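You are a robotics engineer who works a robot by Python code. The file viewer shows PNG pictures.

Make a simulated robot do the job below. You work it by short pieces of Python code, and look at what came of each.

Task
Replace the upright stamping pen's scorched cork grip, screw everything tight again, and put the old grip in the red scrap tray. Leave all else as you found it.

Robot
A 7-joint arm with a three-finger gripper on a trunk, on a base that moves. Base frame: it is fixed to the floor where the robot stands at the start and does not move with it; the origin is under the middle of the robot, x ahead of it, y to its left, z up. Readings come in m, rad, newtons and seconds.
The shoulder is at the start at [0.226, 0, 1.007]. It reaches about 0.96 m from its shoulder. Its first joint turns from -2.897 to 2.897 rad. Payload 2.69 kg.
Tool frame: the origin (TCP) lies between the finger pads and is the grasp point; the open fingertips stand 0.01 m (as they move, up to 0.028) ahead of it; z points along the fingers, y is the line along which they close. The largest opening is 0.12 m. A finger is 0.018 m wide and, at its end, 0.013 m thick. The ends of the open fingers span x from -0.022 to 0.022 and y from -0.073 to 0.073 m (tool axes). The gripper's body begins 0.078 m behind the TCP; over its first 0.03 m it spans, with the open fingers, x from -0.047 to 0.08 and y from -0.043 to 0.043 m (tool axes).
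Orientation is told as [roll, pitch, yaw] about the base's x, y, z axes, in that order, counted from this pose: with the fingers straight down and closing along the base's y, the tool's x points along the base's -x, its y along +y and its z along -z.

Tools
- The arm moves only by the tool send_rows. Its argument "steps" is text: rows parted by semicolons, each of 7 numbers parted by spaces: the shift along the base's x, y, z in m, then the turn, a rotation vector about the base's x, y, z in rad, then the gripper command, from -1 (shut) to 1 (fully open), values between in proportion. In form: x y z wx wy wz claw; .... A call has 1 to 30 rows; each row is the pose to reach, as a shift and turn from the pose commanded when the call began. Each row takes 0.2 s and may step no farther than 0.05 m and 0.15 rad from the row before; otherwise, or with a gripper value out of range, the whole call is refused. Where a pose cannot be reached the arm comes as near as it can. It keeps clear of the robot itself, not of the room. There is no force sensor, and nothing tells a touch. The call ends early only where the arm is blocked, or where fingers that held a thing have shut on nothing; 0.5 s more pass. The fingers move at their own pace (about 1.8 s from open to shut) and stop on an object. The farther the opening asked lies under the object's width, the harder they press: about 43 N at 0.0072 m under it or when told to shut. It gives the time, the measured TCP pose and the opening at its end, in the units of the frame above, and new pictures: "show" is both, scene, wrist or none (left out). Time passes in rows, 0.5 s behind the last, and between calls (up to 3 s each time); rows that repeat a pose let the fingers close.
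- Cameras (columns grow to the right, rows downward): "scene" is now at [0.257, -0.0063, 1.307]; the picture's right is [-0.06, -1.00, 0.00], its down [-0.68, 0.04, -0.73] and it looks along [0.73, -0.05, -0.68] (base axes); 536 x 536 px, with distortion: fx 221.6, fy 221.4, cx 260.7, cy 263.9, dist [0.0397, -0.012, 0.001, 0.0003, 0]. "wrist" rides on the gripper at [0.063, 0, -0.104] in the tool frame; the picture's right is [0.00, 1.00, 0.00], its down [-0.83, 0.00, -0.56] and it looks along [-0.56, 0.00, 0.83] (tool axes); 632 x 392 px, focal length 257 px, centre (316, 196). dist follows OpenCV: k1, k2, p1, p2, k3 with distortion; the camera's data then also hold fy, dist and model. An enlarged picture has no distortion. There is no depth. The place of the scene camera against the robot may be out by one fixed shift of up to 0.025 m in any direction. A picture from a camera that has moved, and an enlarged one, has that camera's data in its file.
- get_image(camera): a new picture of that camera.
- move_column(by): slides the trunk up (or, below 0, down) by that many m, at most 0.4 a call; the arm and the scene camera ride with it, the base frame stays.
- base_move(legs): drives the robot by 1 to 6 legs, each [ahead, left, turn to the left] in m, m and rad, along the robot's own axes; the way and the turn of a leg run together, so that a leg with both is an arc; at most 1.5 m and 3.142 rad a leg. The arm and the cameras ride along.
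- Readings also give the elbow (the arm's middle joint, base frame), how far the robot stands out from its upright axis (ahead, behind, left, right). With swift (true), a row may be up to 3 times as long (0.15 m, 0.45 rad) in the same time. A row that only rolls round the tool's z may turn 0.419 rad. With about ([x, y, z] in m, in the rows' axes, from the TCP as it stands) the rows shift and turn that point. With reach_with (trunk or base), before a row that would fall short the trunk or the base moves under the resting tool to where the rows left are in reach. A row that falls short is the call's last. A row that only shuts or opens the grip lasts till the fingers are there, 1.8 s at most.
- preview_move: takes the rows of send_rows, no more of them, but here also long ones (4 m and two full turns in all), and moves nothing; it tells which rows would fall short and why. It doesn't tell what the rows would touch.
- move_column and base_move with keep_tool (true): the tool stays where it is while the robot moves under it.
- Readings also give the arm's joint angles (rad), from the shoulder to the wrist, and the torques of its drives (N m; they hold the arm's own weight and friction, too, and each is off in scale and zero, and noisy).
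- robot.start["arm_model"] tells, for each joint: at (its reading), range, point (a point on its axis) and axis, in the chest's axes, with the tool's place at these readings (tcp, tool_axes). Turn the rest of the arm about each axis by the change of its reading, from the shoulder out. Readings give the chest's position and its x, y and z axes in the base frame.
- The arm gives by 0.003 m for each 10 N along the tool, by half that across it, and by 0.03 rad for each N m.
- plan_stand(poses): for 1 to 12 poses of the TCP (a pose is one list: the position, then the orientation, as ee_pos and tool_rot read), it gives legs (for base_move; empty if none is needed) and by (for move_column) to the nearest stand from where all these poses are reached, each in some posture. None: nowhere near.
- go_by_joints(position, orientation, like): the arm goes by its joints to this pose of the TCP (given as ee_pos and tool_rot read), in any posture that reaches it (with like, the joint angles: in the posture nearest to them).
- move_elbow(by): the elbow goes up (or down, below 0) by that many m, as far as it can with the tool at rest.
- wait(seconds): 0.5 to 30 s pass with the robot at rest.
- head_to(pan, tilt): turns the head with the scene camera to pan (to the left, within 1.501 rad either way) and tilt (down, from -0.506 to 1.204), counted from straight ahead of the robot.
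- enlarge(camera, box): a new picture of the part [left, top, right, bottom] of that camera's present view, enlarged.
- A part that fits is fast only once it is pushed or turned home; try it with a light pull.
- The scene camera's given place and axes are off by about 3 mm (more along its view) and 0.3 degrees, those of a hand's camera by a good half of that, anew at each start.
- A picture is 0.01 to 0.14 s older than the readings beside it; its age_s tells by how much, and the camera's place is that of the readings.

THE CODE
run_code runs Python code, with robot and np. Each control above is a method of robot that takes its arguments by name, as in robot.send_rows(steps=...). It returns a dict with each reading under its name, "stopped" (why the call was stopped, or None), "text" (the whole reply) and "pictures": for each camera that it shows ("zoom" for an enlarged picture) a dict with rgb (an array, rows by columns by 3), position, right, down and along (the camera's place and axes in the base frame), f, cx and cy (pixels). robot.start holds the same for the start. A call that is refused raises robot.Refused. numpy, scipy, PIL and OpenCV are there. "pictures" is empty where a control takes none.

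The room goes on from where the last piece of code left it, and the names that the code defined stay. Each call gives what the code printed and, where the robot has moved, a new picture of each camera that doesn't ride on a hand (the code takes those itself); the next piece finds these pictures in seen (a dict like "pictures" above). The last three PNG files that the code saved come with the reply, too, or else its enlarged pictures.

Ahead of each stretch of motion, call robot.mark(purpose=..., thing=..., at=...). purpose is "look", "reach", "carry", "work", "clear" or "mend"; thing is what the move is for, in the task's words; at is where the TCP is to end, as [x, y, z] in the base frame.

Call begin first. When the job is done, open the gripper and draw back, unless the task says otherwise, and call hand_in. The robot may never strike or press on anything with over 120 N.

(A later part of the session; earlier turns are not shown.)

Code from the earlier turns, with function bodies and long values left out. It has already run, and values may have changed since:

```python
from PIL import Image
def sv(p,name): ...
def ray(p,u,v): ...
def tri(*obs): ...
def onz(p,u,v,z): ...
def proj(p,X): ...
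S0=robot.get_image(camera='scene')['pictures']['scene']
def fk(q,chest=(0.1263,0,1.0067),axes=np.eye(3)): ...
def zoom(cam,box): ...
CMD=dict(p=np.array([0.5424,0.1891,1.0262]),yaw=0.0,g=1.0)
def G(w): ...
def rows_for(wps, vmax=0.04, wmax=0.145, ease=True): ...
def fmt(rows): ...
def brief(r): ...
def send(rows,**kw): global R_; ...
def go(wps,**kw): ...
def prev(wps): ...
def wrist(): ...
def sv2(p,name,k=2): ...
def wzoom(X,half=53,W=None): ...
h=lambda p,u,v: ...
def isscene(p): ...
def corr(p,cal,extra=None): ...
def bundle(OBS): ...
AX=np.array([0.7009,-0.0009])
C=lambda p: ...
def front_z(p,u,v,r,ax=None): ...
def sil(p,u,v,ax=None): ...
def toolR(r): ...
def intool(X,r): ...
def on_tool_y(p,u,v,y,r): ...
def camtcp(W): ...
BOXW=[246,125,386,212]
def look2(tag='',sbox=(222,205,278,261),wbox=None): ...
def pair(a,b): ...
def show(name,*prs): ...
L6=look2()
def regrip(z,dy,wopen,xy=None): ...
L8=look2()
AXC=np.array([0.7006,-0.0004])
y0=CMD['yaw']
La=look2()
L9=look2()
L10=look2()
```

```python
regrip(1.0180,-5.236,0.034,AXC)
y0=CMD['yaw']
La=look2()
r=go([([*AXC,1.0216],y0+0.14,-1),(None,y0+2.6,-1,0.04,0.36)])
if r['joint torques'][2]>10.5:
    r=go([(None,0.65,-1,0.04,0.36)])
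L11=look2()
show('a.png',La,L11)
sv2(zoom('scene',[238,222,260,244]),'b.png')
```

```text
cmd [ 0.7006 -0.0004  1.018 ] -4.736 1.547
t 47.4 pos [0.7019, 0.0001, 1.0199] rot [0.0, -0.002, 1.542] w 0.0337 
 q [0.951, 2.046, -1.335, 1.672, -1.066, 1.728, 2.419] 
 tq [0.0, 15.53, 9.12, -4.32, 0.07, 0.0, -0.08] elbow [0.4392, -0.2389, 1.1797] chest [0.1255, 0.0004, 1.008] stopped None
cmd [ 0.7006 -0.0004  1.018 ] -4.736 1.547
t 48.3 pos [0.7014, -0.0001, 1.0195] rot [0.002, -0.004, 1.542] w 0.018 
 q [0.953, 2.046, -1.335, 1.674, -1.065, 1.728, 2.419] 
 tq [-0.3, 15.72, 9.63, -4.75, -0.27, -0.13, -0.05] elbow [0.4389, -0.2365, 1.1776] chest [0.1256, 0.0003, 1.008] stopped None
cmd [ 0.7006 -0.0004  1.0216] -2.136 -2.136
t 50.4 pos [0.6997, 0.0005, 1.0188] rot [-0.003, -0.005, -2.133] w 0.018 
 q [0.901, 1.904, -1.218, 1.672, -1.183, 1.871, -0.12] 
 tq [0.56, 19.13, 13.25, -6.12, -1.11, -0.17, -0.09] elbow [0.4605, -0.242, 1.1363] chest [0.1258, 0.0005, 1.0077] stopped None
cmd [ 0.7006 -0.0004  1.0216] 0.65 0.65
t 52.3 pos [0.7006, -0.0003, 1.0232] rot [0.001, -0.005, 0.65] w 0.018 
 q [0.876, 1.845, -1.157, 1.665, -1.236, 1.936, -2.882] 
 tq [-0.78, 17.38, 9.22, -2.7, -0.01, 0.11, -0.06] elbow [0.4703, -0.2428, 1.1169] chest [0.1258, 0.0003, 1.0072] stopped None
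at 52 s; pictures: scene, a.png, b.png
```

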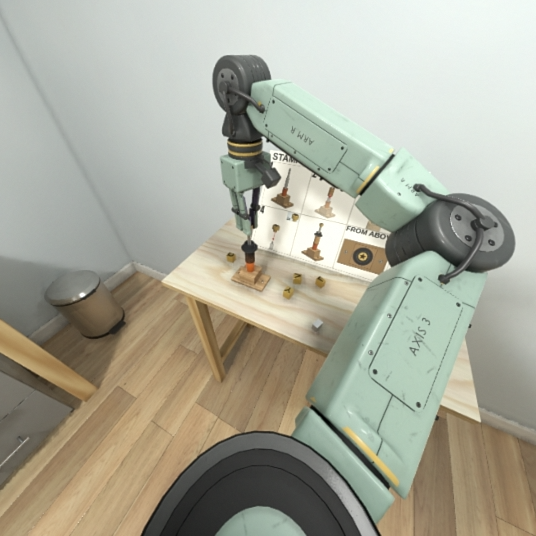

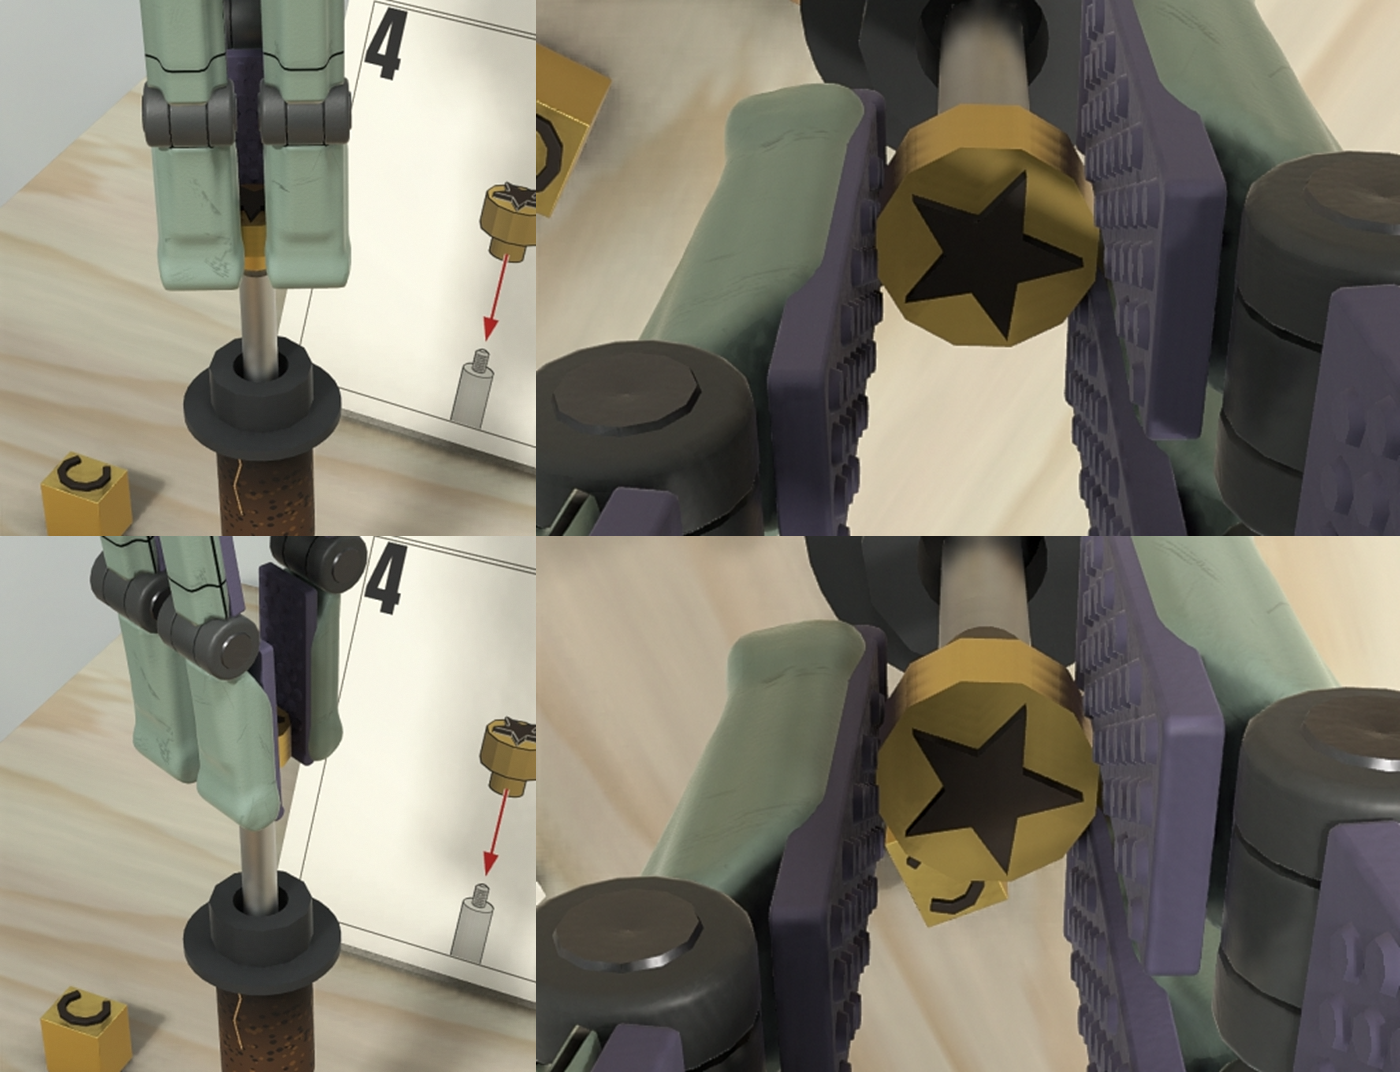

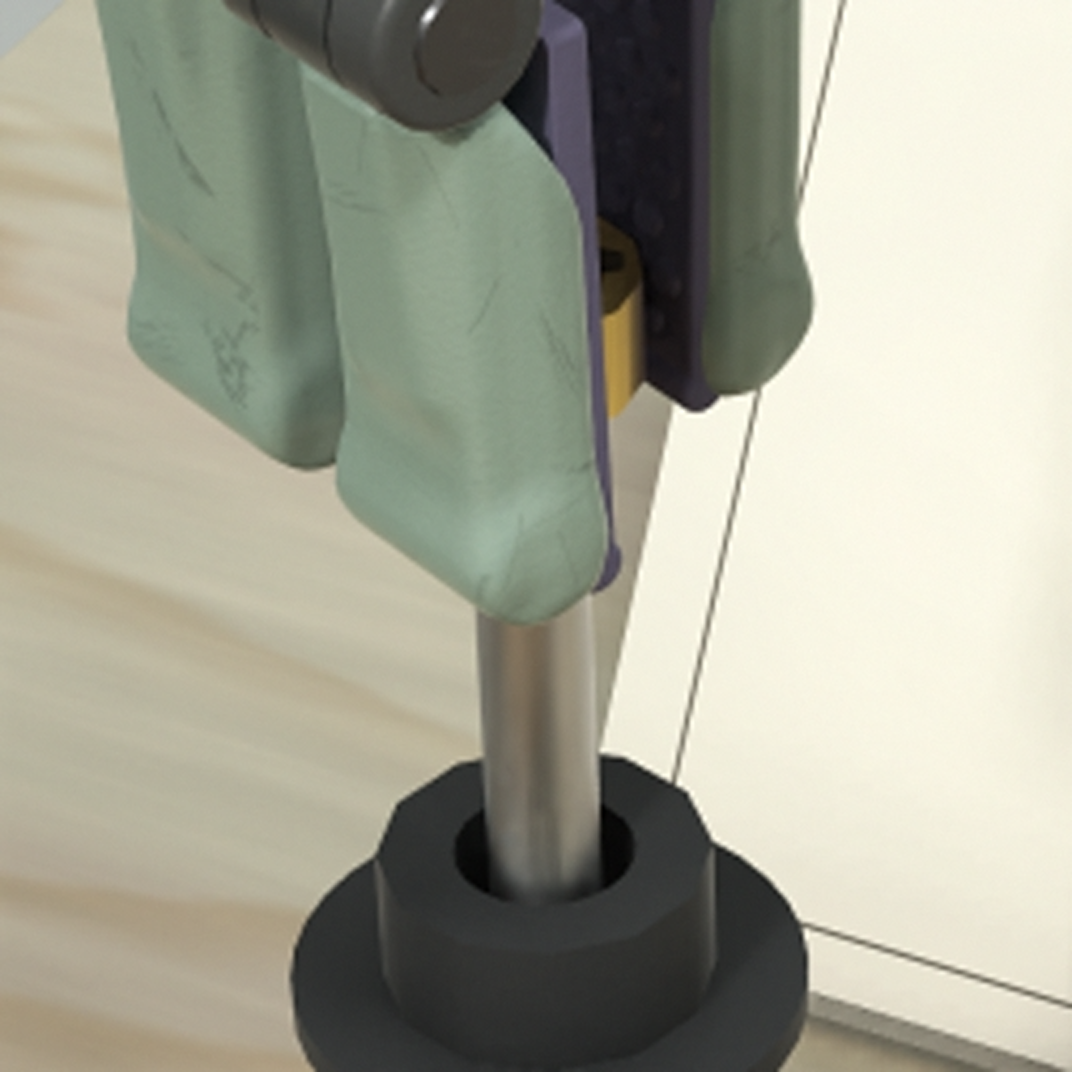

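```python
for n,(u,v) in dict(c1=(163,281),c2=(479,420),c3=(452,265),c4=(242,209)).items(): print(n,onz(C(S0),u,v,0.8185))
HP=np.array([0.745,0.148]);YH=-2.85
robot.mark(purpose='carry',thing='star head',at=[*HP,0.850])
r=go([([*AXC,1.045],0.36,-1,0.008),([0.712,0.04,1.05],-0.2,-1),([0.735,0.115,1.01],-1.05,-1),([*HP,0.94],-1.9,-1),([*HP,0.87],-2.6,-1),([*HP,0.854],YH,-1,0.006)])
def szoom(X,half=20):
    S=robot.get_image(camera='scene')['pictures']['scene'];u,v=proj(C(S),X)
    return zoom('scene',[u-half,v-half,u+half,v+half])
A=szoom([*HP,0.835],16);B=zoom('wrist',BOXW);show('a.png',(A,B));sv2(A,'b.png')
```

```text
c1 [0.7107 0.2536 0.8185]
c2 [ 0.339  -0.394   0.8185]
c3 [ 0.725  -0.6198  0.8185]
c4 [1.1148 0.0254 0.8185]
cmd [0.745 0.148 0.854] -2.85 -2.85
t 58.1 pos [0.7452, 0.1485, 0.8549] rot [0.003, 0.0, -2.851] w 0.018 
 q [0.538, 1.913, -1.686, 1.627, -1.236, 1.445, 0.756] 
 tq [-0.01, 18.29, 10.15, -2.79, -0.09, -0.04, -0.05] elbow [0.5375, -0.1441, 1.1238] chest [0.1261, 0.0, 1.0067] stopped None
at 58 s; pictures: scene, a.png, b.png
```

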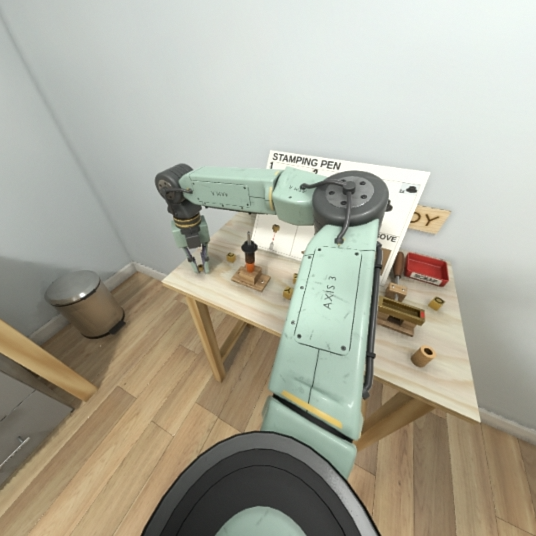

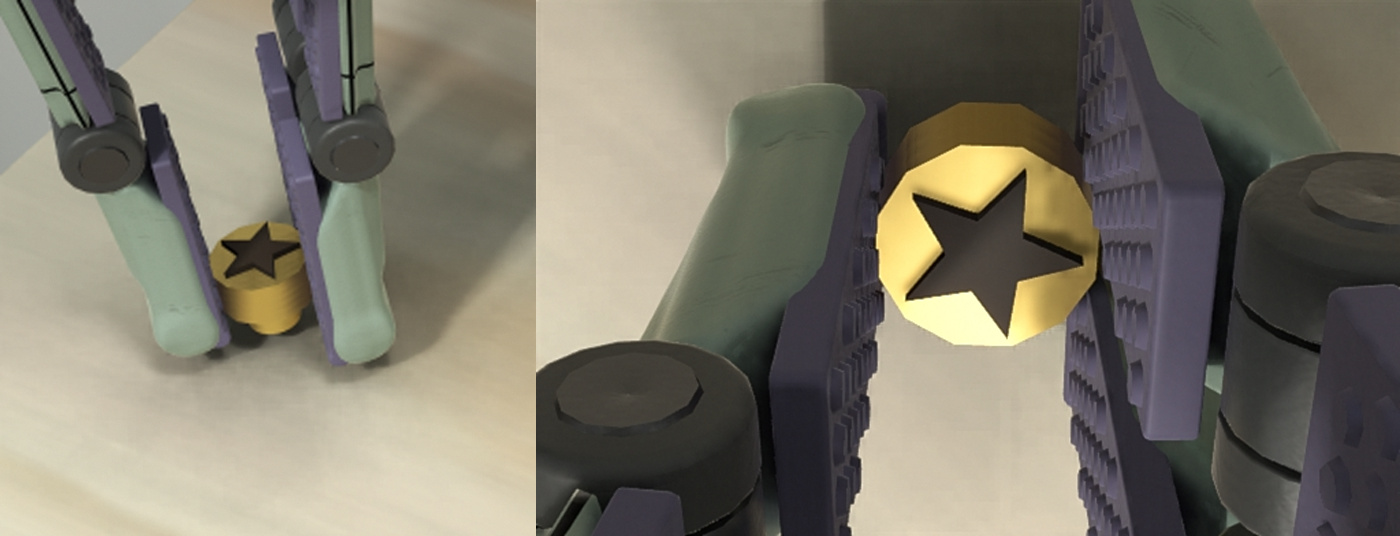

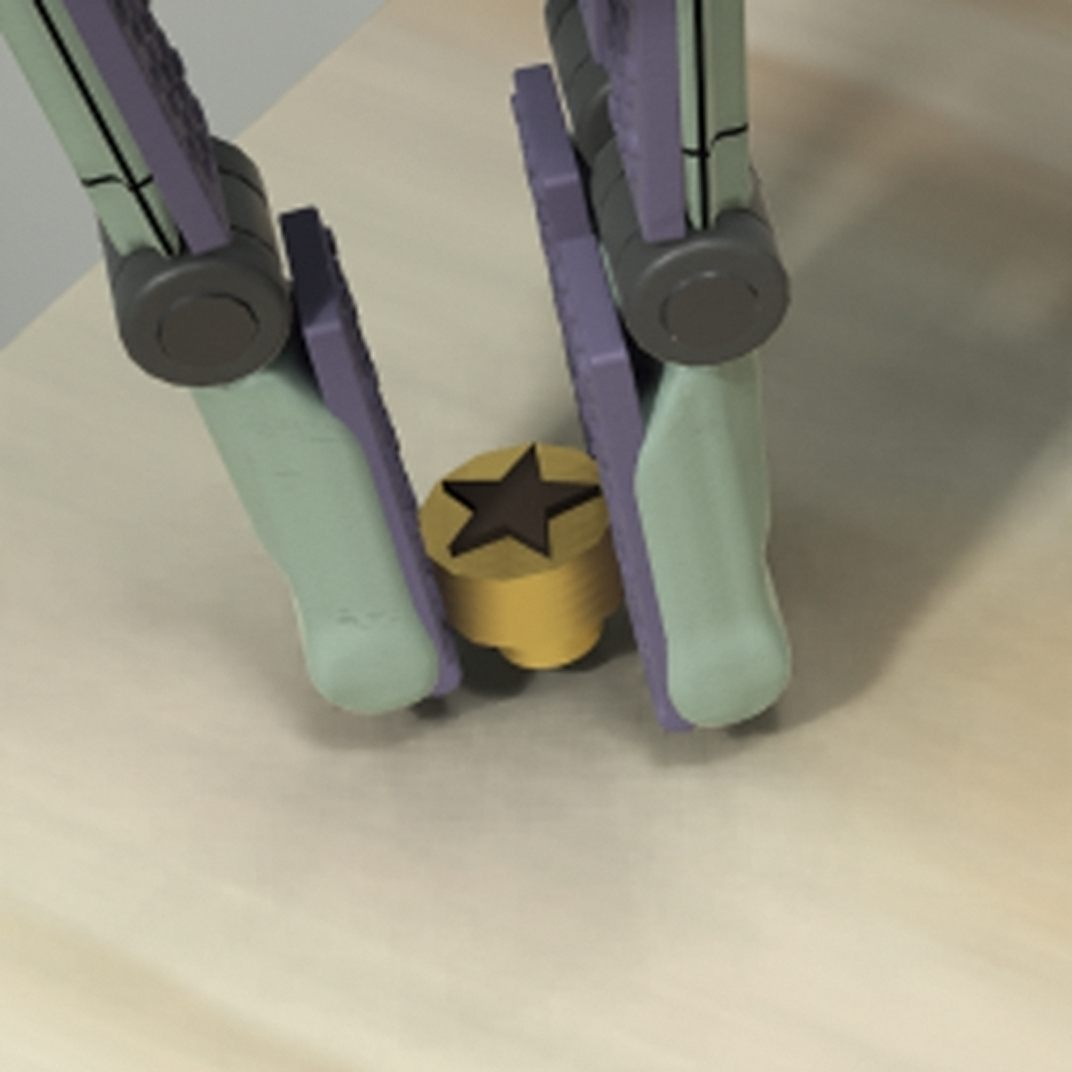

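```python
r=go([([*HP,0.8487],YH,-1,0.002)])
A=szoom([*HP,0.835],16);B=zoom('wrist',BOXW);show('a.png',(A,B))
ZST=szoom([*AX,0.97],16)
ZRT=zoom('scene',[370,235,470,335]);ZRC=zoom('scene',[400,335,445,380])
Image.fromarray(np.hstack([ZST['rgb'],ZRT['rgb'],ZRC['rgb']])).save('b.png')
```

```text
cmd [0.745  0.148  0.8487] -2.85 -2.85
t 59.0 pos [0.7449, 0.1494, 0.8505] rot [0.004, 0.001, -2.848] w 0.018 
 q [0.538, 1.908, -1.691, 1.632, -1.243, 1.44, 0.756] 
 tq [-0.2, 16.8, 8.69, -2.05, 0.0, -0.14, -0.02] elbow [0.5351, -0.1447, 1.1243] chest [0.1259, -0.0001, 1.0068] stopped None
at 59 s; pictures: scene, a.png, b.png
```

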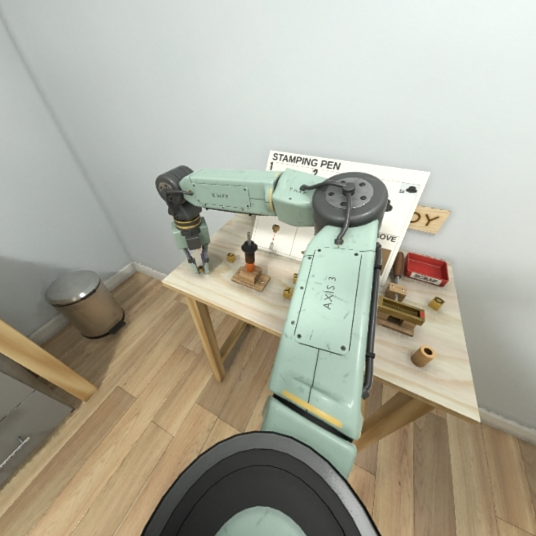

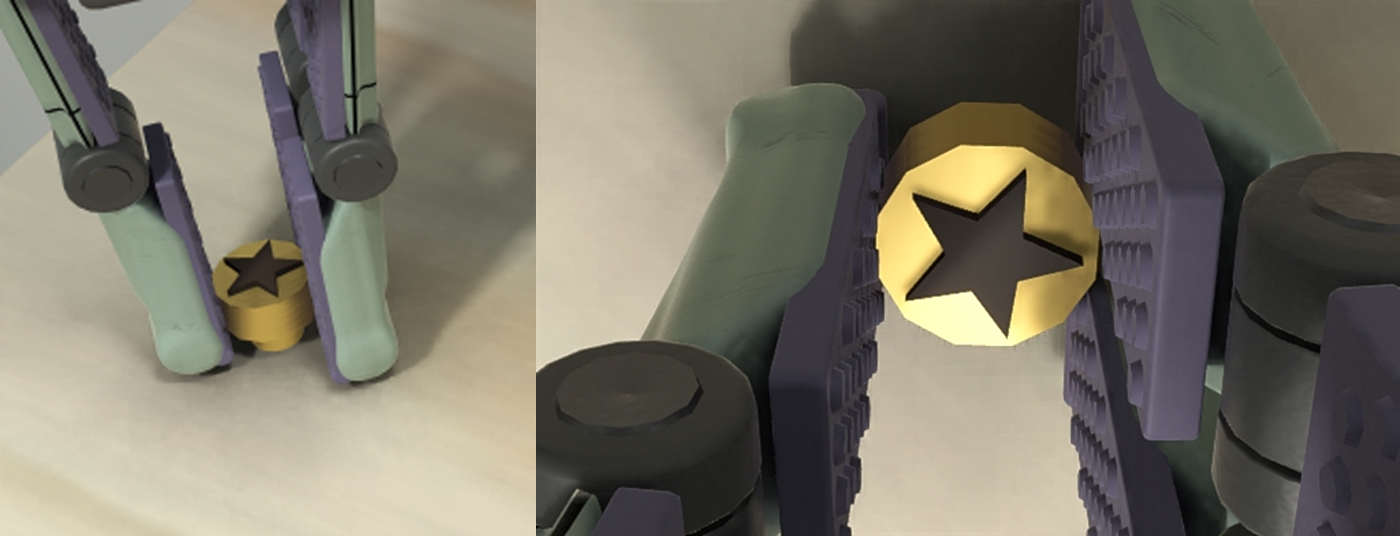

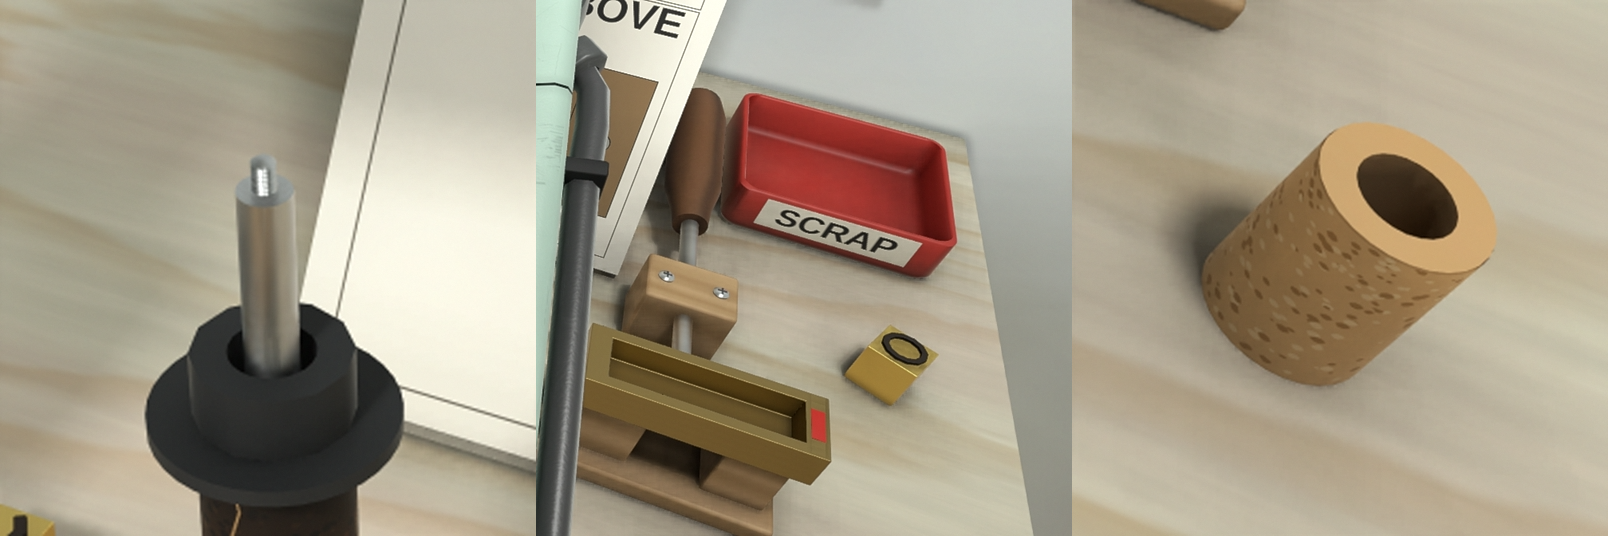

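```python
robot.mark(purpose='clear',thing='star head',at=[*HP,0.89])
P_=CMD['p'].copy()
r=send([(P_,YH,G(0.021)),(P_,YH,G(0.036))]+[(np.array([*HP,z]),YH,G(0.044)) for z in (0.856,0.87,0.89)])
WH=wrist();ZWH=wzoom([*HP,0.836],53,WH);A=szoom([*HP,0.835],16);show('a.png',(A,ZWH))
robot.mark(purpose='reach',thing='collar of the stamping pen',at=[*AXC,0.9705])
g=G(0.044);YC=-4.913
r=go([([0.742,0.135,0.98],-3.28,g),([0.73,0.085,1.035],-3.7,g),([0.706,0.015,1.04],-4.13,g),([*AXC,1.02],-4.42,g),([*AXC,0.985],YC,g)])
W5=wrist();ZW5=wzoom([*AX,0.965],70,W5);A=zoom('scene',(222,205,278,261));show('b.png',(A,ZW5));sv2(ZW5,'c.png')
```

```text
cmd [0.745 0.148 0.89 ] -2.85 -2.85
t 61.1 pos [0.7432, 0.1485, 0.8913] rot [0.002, 0.003, -2.848] w 0.0443 
 q [0.55, 1.906, -1.585, 1.607, -1.241, 1.546, 0.759] 
 tq [-0.82, 18.78, 9.74, -2.85, -0.05, 0.05, -0.02] elbow [0.5333, -0.1484, 1.1234] chest [0.1262, 0.0, 1.0062] stopped None
cmd [ 0.7006 -0.0004  0.985 ] -4.913 1.37
t 64.6 pos [0.7001, -0.0008, 0.9873] rot [-0.001, -0.004, 1.369] w 0.0443 
 q [0.967, 2.03, -1.386, 1.731, -1.087, 1.662, 2.602] 
 tq [-0.67, 15.17, 9.21, -3.97, -0.07, -0.05, -0.08] elbow [0.4405, -0.2449, 1.1742] chest [0.126, 0.0, 1.0065] stopped None
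at 65 s; pictures: scene, a.png, b.png, c.png
```

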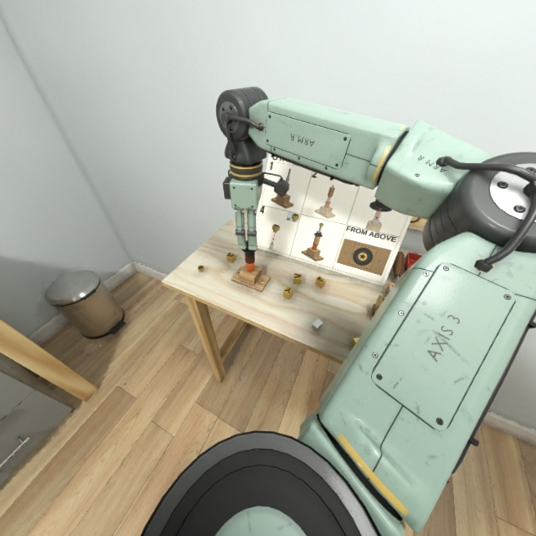

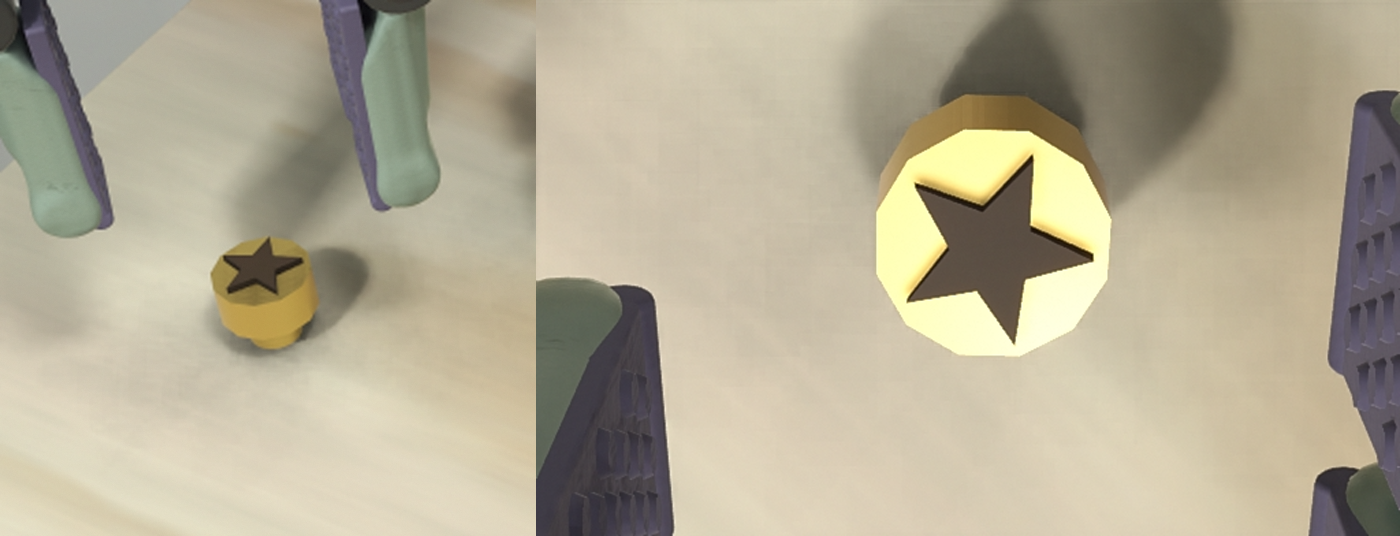

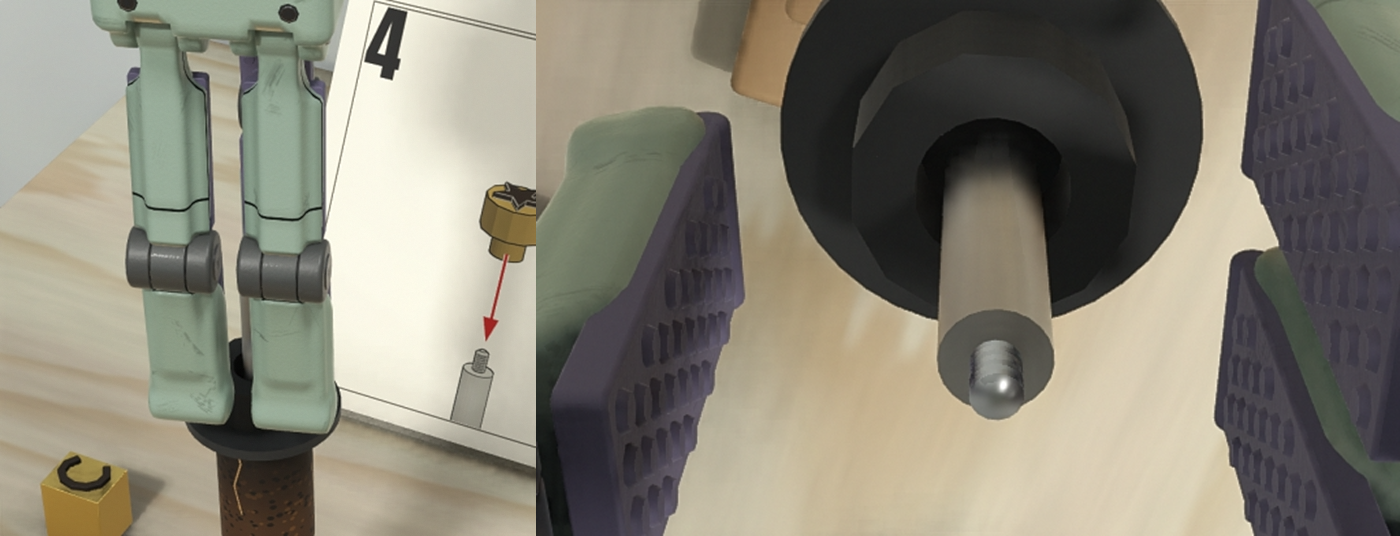

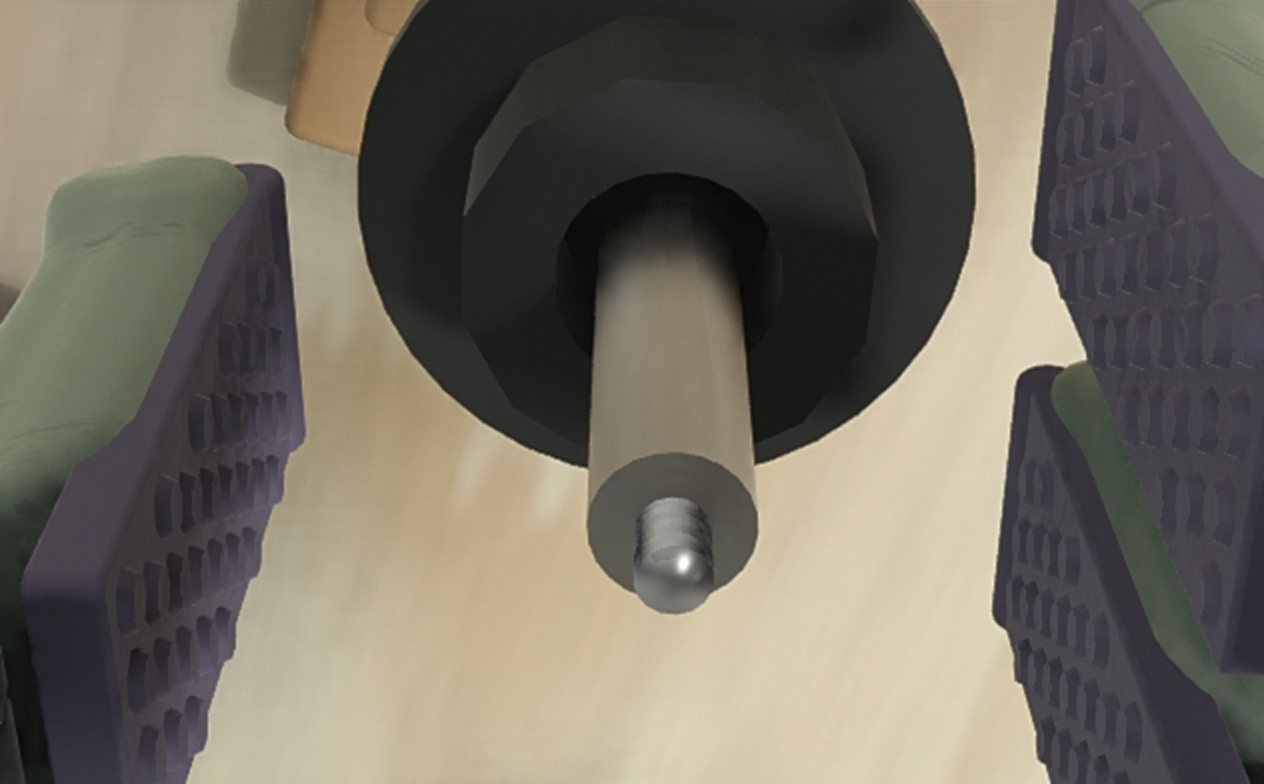

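```python
YC=-4.965
r=go([([*AXC,0.9708],YC,G(0.044),0.008)])
r=send([(CMD['p'].copy(),YC,-1)])
SB=(222,214,278,270)
La=look2(sbox=SB,wbox=[226,95,406,207])
robot.mark(purpose='work',thing='collar: light pull, then unscrew it',at=[*AXC,0.9745])
r=go([([*AXC,0.9745],YC,-1)])
Lb=look2(sbox=SB,wbox=[226,95,406,207]);show('a.png',La,Lb)
```

```text
cmd [ 0.7006 -0.0004  0.9708] -4.965 1.318
t 65.4 pos [0.6993, 0.0004, 0.9718] rot [-0.001, 0.0, 1.316] w 0.0443 
 q [0.97, 2.023, -1.41, 1.758, -1.098, 1.63, 2.663] 
 tq [-0.41, 14.96, 9.52, -4.12, 0.06, 0.08, -0.09] elbow [0.4336, -0.2448, 1.1683] chest [0.1261, 0.0, 1.0065] stopped None
cmd [ 0.7006 -0.0004  0.9708] -4.965 1.318
t 66.3 pos [0.7001, -0.0001, 0.9711] rot [-0.003, 0.0, 1.316] w 0.0262 
 q [0.97, 2.023, -1.41, 1.758, -1.1, 1.628, 2.663] 
 tq [-0.58, 15.76, 9.53, -3.01, 0.41, 0.29, -0.02] elbow [0.4336, -0.2448, 1.1683] chest [0.1263, 0.0, 1.0065] stopped None
cmd [ 0.7006 -0.0004  0.9745] -4.965 1.318
t 66.7 pos [0.7001, -0.0001, 0.9711] rot [-0.003, 0.0, 1.316] w 0.0257 
 q [0.972, 2.025, -1.41, 1.759, -1.098, 1.628, 2.665] 
 tq [-1.23, 17.43, 12.18, -3.92, 0.75, 0.18, -0.01] elbow [0.4336, -0.2448, 1.1683] chest [0.1266, 0.0, 1.0063] stopped None
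at 67 s; pictures: scene, a.png
```

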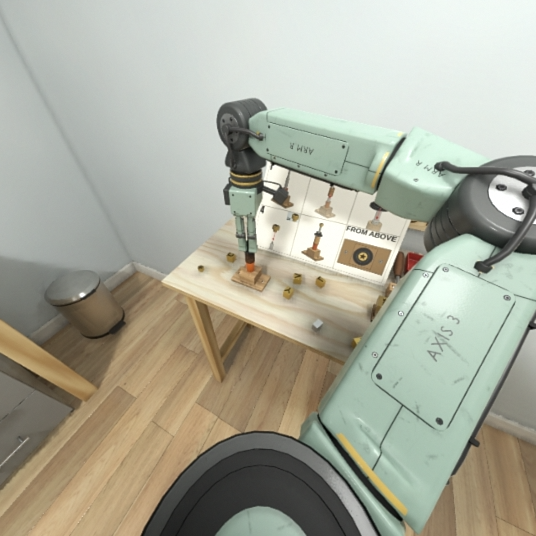

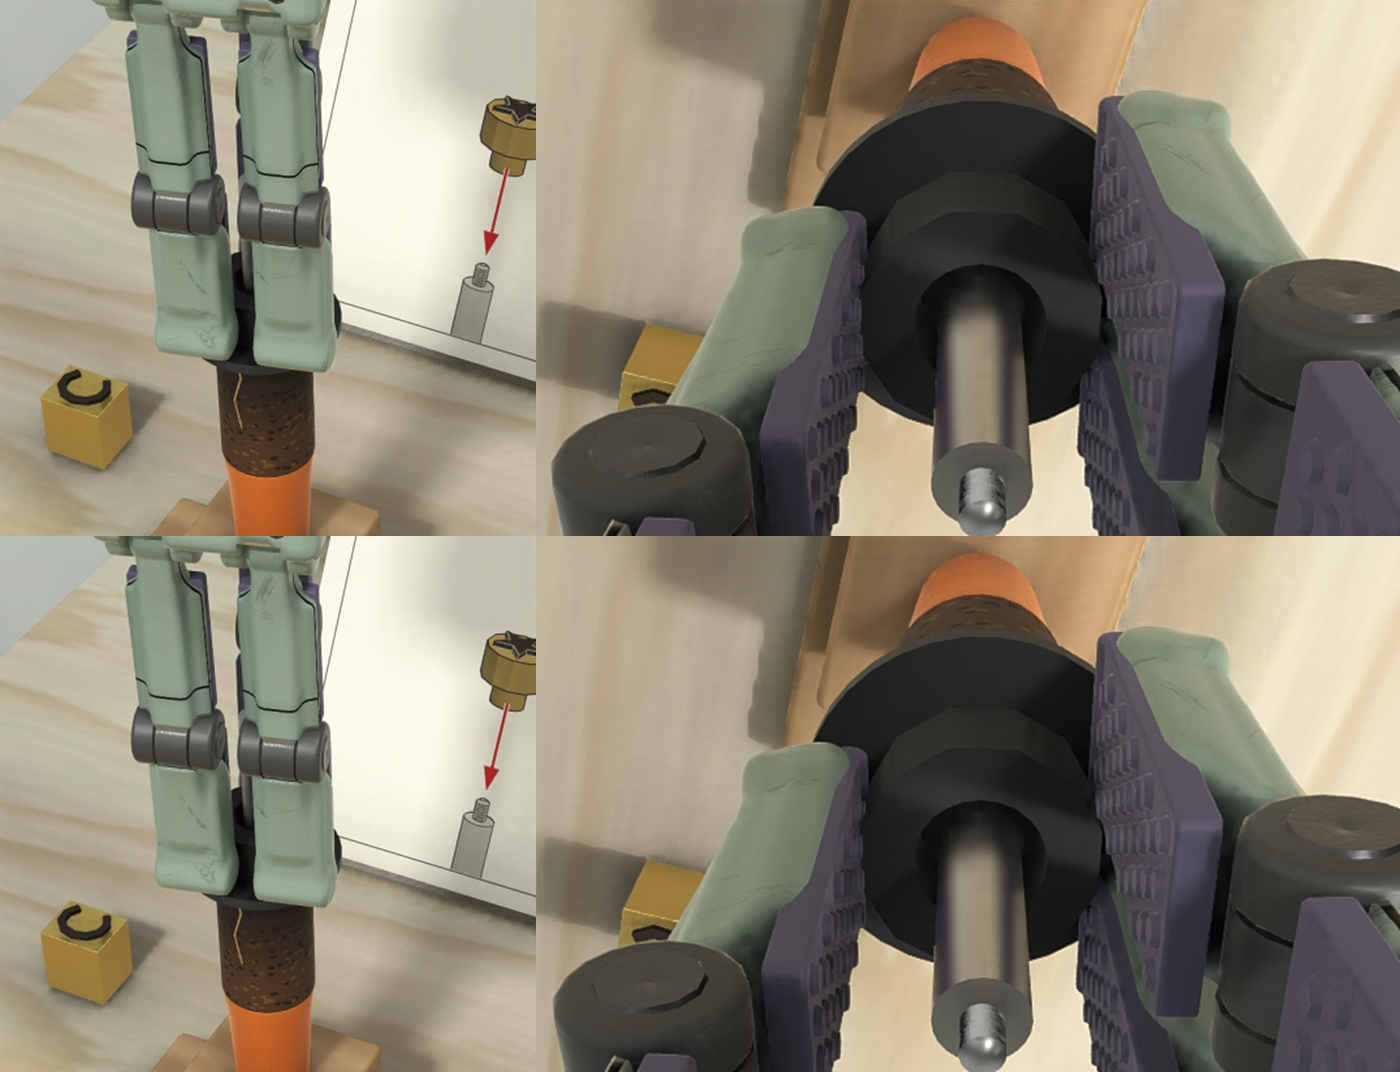

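```python
WB=[226,95,406,207]
y0=CMD['yaw']
r=go([(None,y0+0.4,-1,0.04,0.2),(None,y0+2.5,-1,0.04,0.36)])
La=look2(sbox=SB,wbox=WB);show('a.png',Lb,La)
```

```text
cmd [ 0.7006 -0.0004  0.9745] -2.465 -2.465
t 68.8 pos [0.6993, -0.0, 0.9715] rot [-0.001, 0.001, -2.461] w 0.0257 
 q [0.92, 1.833, -1.262, 1.752, -1.246, 1.815, 0.234] 
 tq [-0.54, 18.98, 13.29, -4.53, -0.45, -0.17, -0.08] elbow [0.4636, -0.2524, 1.1107] chest [0.1264, -0.0002, 1.0055] stopped None
at 69 s; pictures: scene, a.png
```

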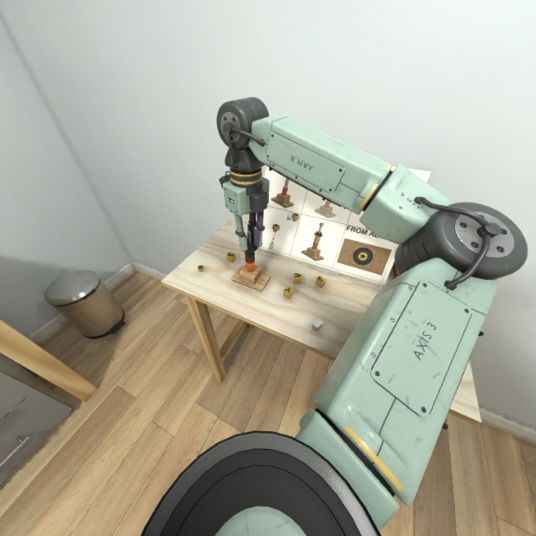

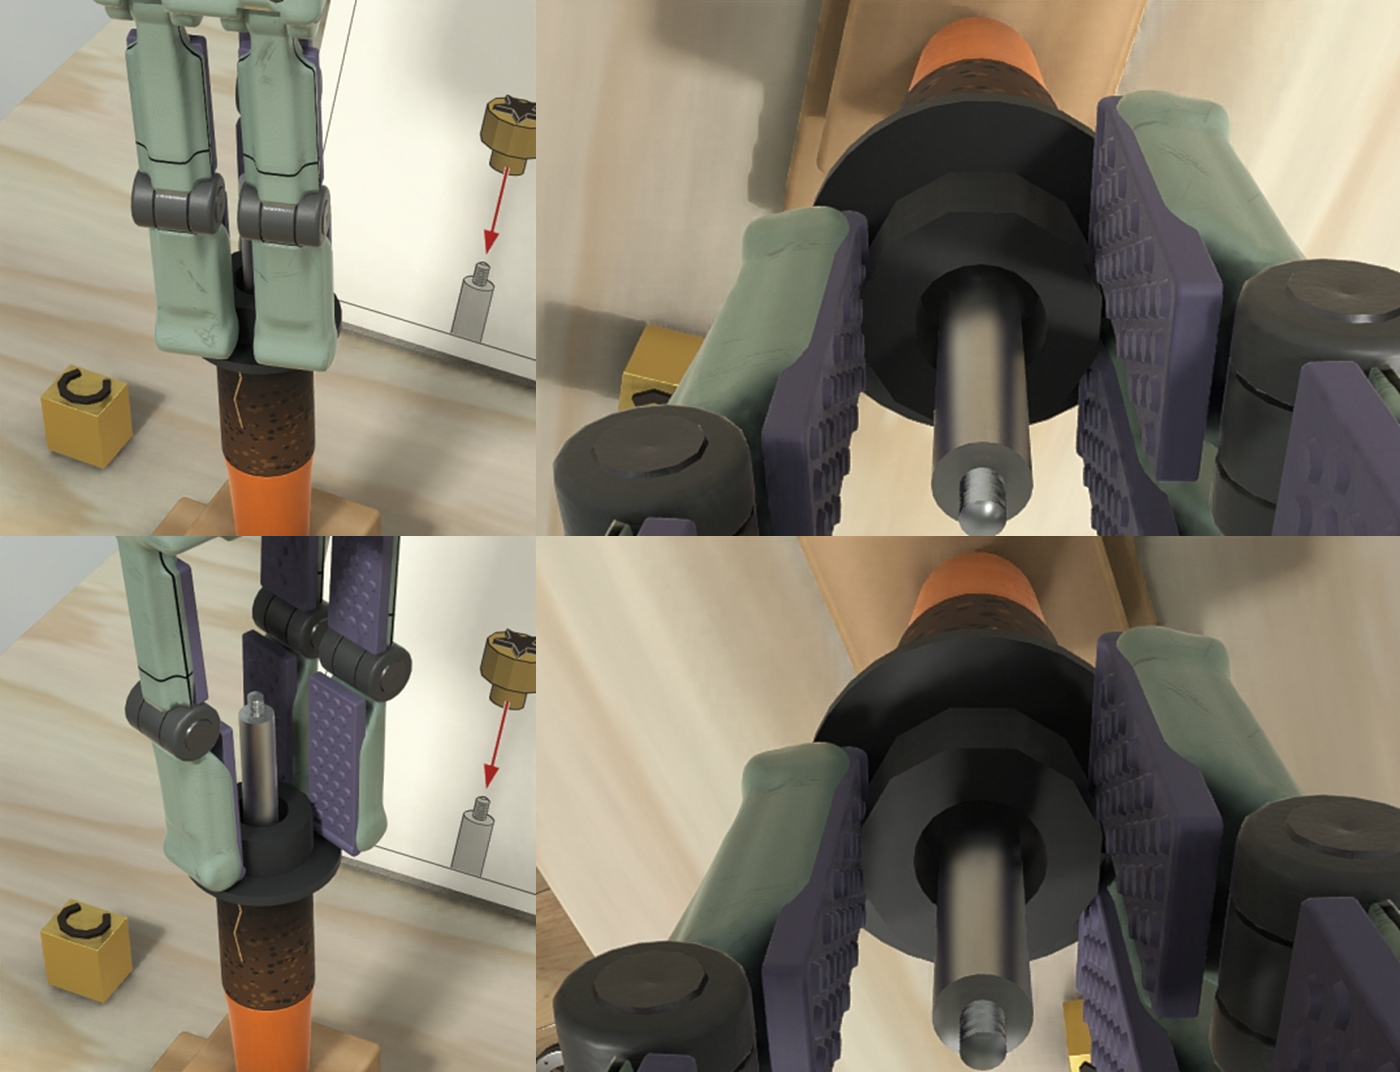

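```python
r=go([([*AXC,0.9752],y0+2.64,-1),(None,0.62,-1,0.04,0.37)])
Lc=look2(sbox=SB,wbox=WB);show('a.png',La,Lc)
```

```text
cmd [ 0.7006 -0.0004  0.9752] 0.62 0.62
t 71.0 pos [0.7004, -0.0004, 0.9734] rot [0.001, 0.003, 0.623] w 0.0257 
 q [0.916, 1.831, -1.258, 1.749, -1.248, 1.824, -2.85] 
 tq [0.04, 18.79, 13.36, -4.2, -0.34, -0.41, -0.08] elbow [0.463, -0.256, 1.1101] chest [0.1265, -0.0001, 1.0052] stopped None
at 71 s; pictures: scene, a.png
```

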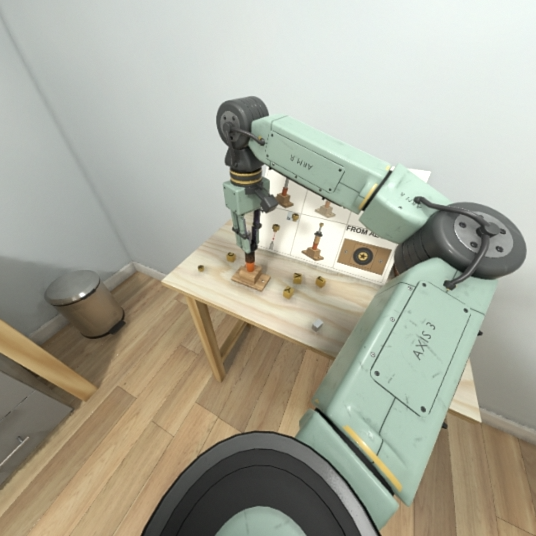

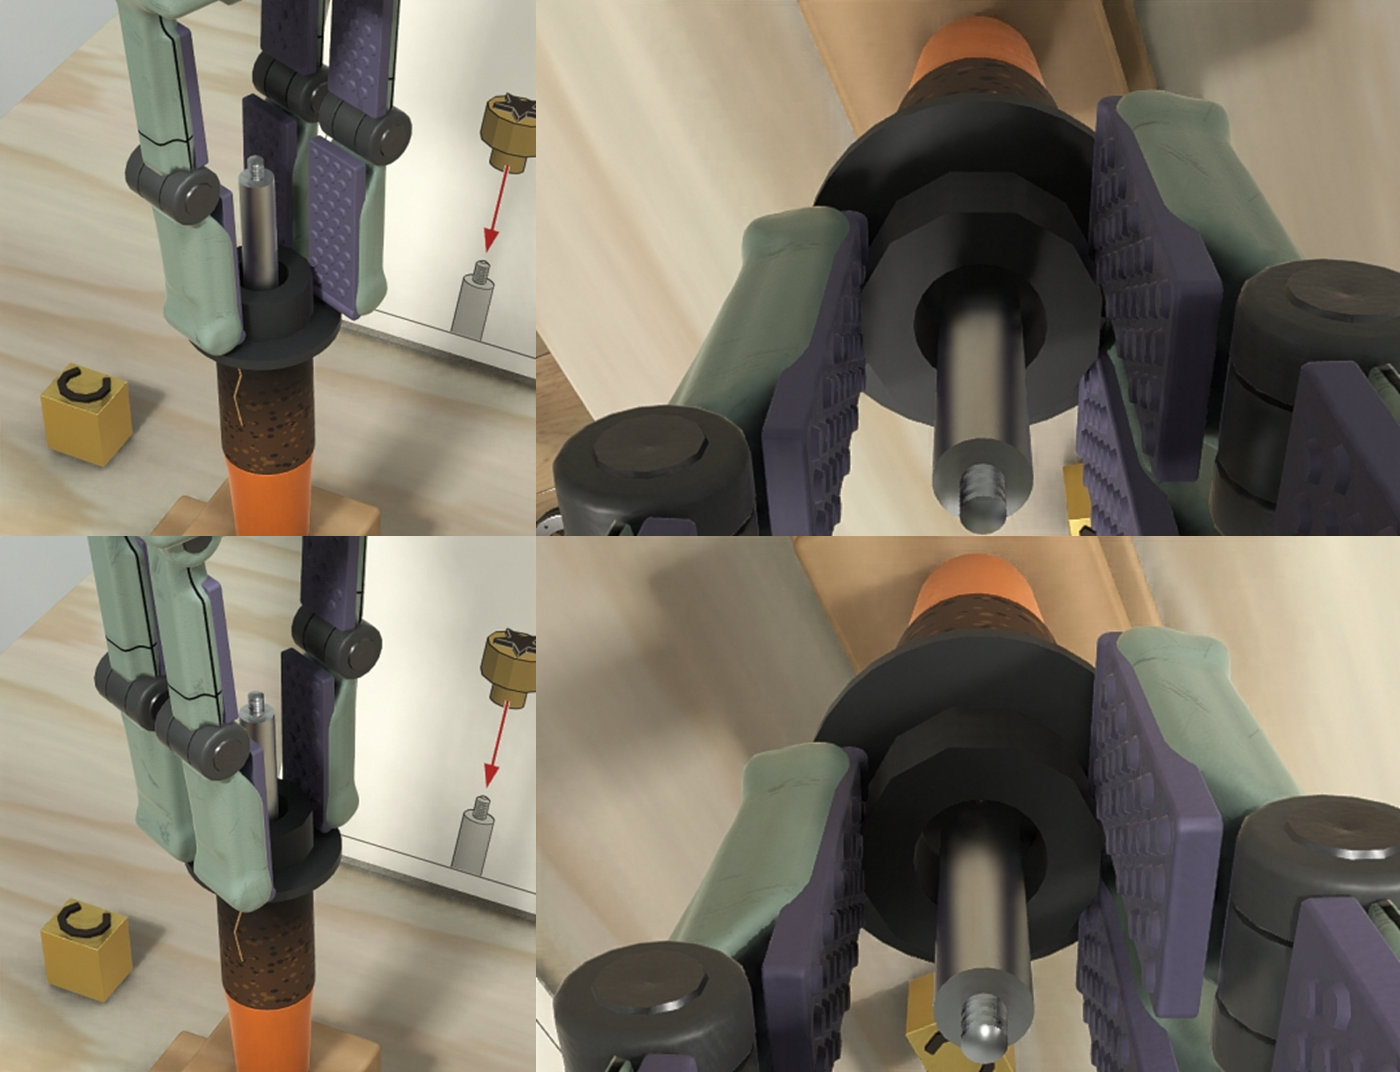

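```python
def unscrew_stroke(z):
    regrip(z,-5.76,0.042,AXC)
    y0=CMD['yaw']
    r=go([([*AXC,z+0.004],y0+0.14,-1),(None,y0+2.9,-1,0.04,0.37)])
    La=look2(sbox=SB,wbox=WB)
    if r['joint torques'][2]>10.8:
        r=go([([*AXC,z+0.0046],y0+3.04,-1),(None,0.62,-1,0.04,0.39)])
    Lc=look2(sbox=SB,wbox=WB);show('a.png',La,Lc)
    return r
r=unscrew_stroke(0.9721)
```

```text
cmd [ 0.7006 -0.0004  0.9721] -5.14 1.143
t 75.2 pos [0.7, -0.0001, 0.9737] rot [0.0, 0.001, 1.14] w 0.0416 
 q [0.967, 2.005, -1.395, 1.754, -1.11, 1.649, 2.848] 
 tq [0.08, 15.86, 9.73, -3.64, 0.09, -0.01, -0.05] elbow [0.4364, -0.245, 1.1657] chest [0.1246, -0.0003, 1.0079] stopped None
cmd [ 0.7006 -0.0004  0.9721] -5.14 1.143
t 76.1 pos [0.7004, -0.0003, 0.9735] rot [0.0, -0.001, 1.144] w 0.0258 
 q [0.965, 2.005, -1.395, 1.752, -1.11, 1.649, 2.843] 
 tq [-0.72, 15.48, 9.55, -3.69, 0.1, 0.08, -0.02] elbow [0.439, -0.246, 1.1638] chest [0.1247, -0.0003, 1.0079] stopped None
cmd [ 0.7006 -0.0004  0.9761] -2.24 -2.24
t 78.4 pos [0.7002, 0.0011, 0.9725] rot [0.0, -0.002, -2.241] w 0.0258 
 q [0.918, 1.833, -1.26, 1.752, -1.248, 1.819, 0.014] 
 tq [-0.49, 19.11, 13.04, -4.2, -0.47, -0.26, -0.15] elbow [0.4626, -0.2554, 1.1103] chest [0.125, -0.0003, 1.0081] stopped None
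cmd [ 0.7006 -0.0004  0.9767] 0.62 0.62
t 80.6 pos [0.6993, -0.001, 0.9751] rot [0.0, 0.002, 0.62] w 0.0258 
 q [0.906, 1.796, -1.229, 1.751, -1.278, 1.857, -2.836] 
 tq [-0.43, 19.23, 13.34, -3.37, -0.45, -0.22, -0.11] elbow [0.4687, -0.2531, 1.0987] chest [0.1251, -0.0003, 1.008] stopped None
at 81 s; pictures: scene, a.png
```

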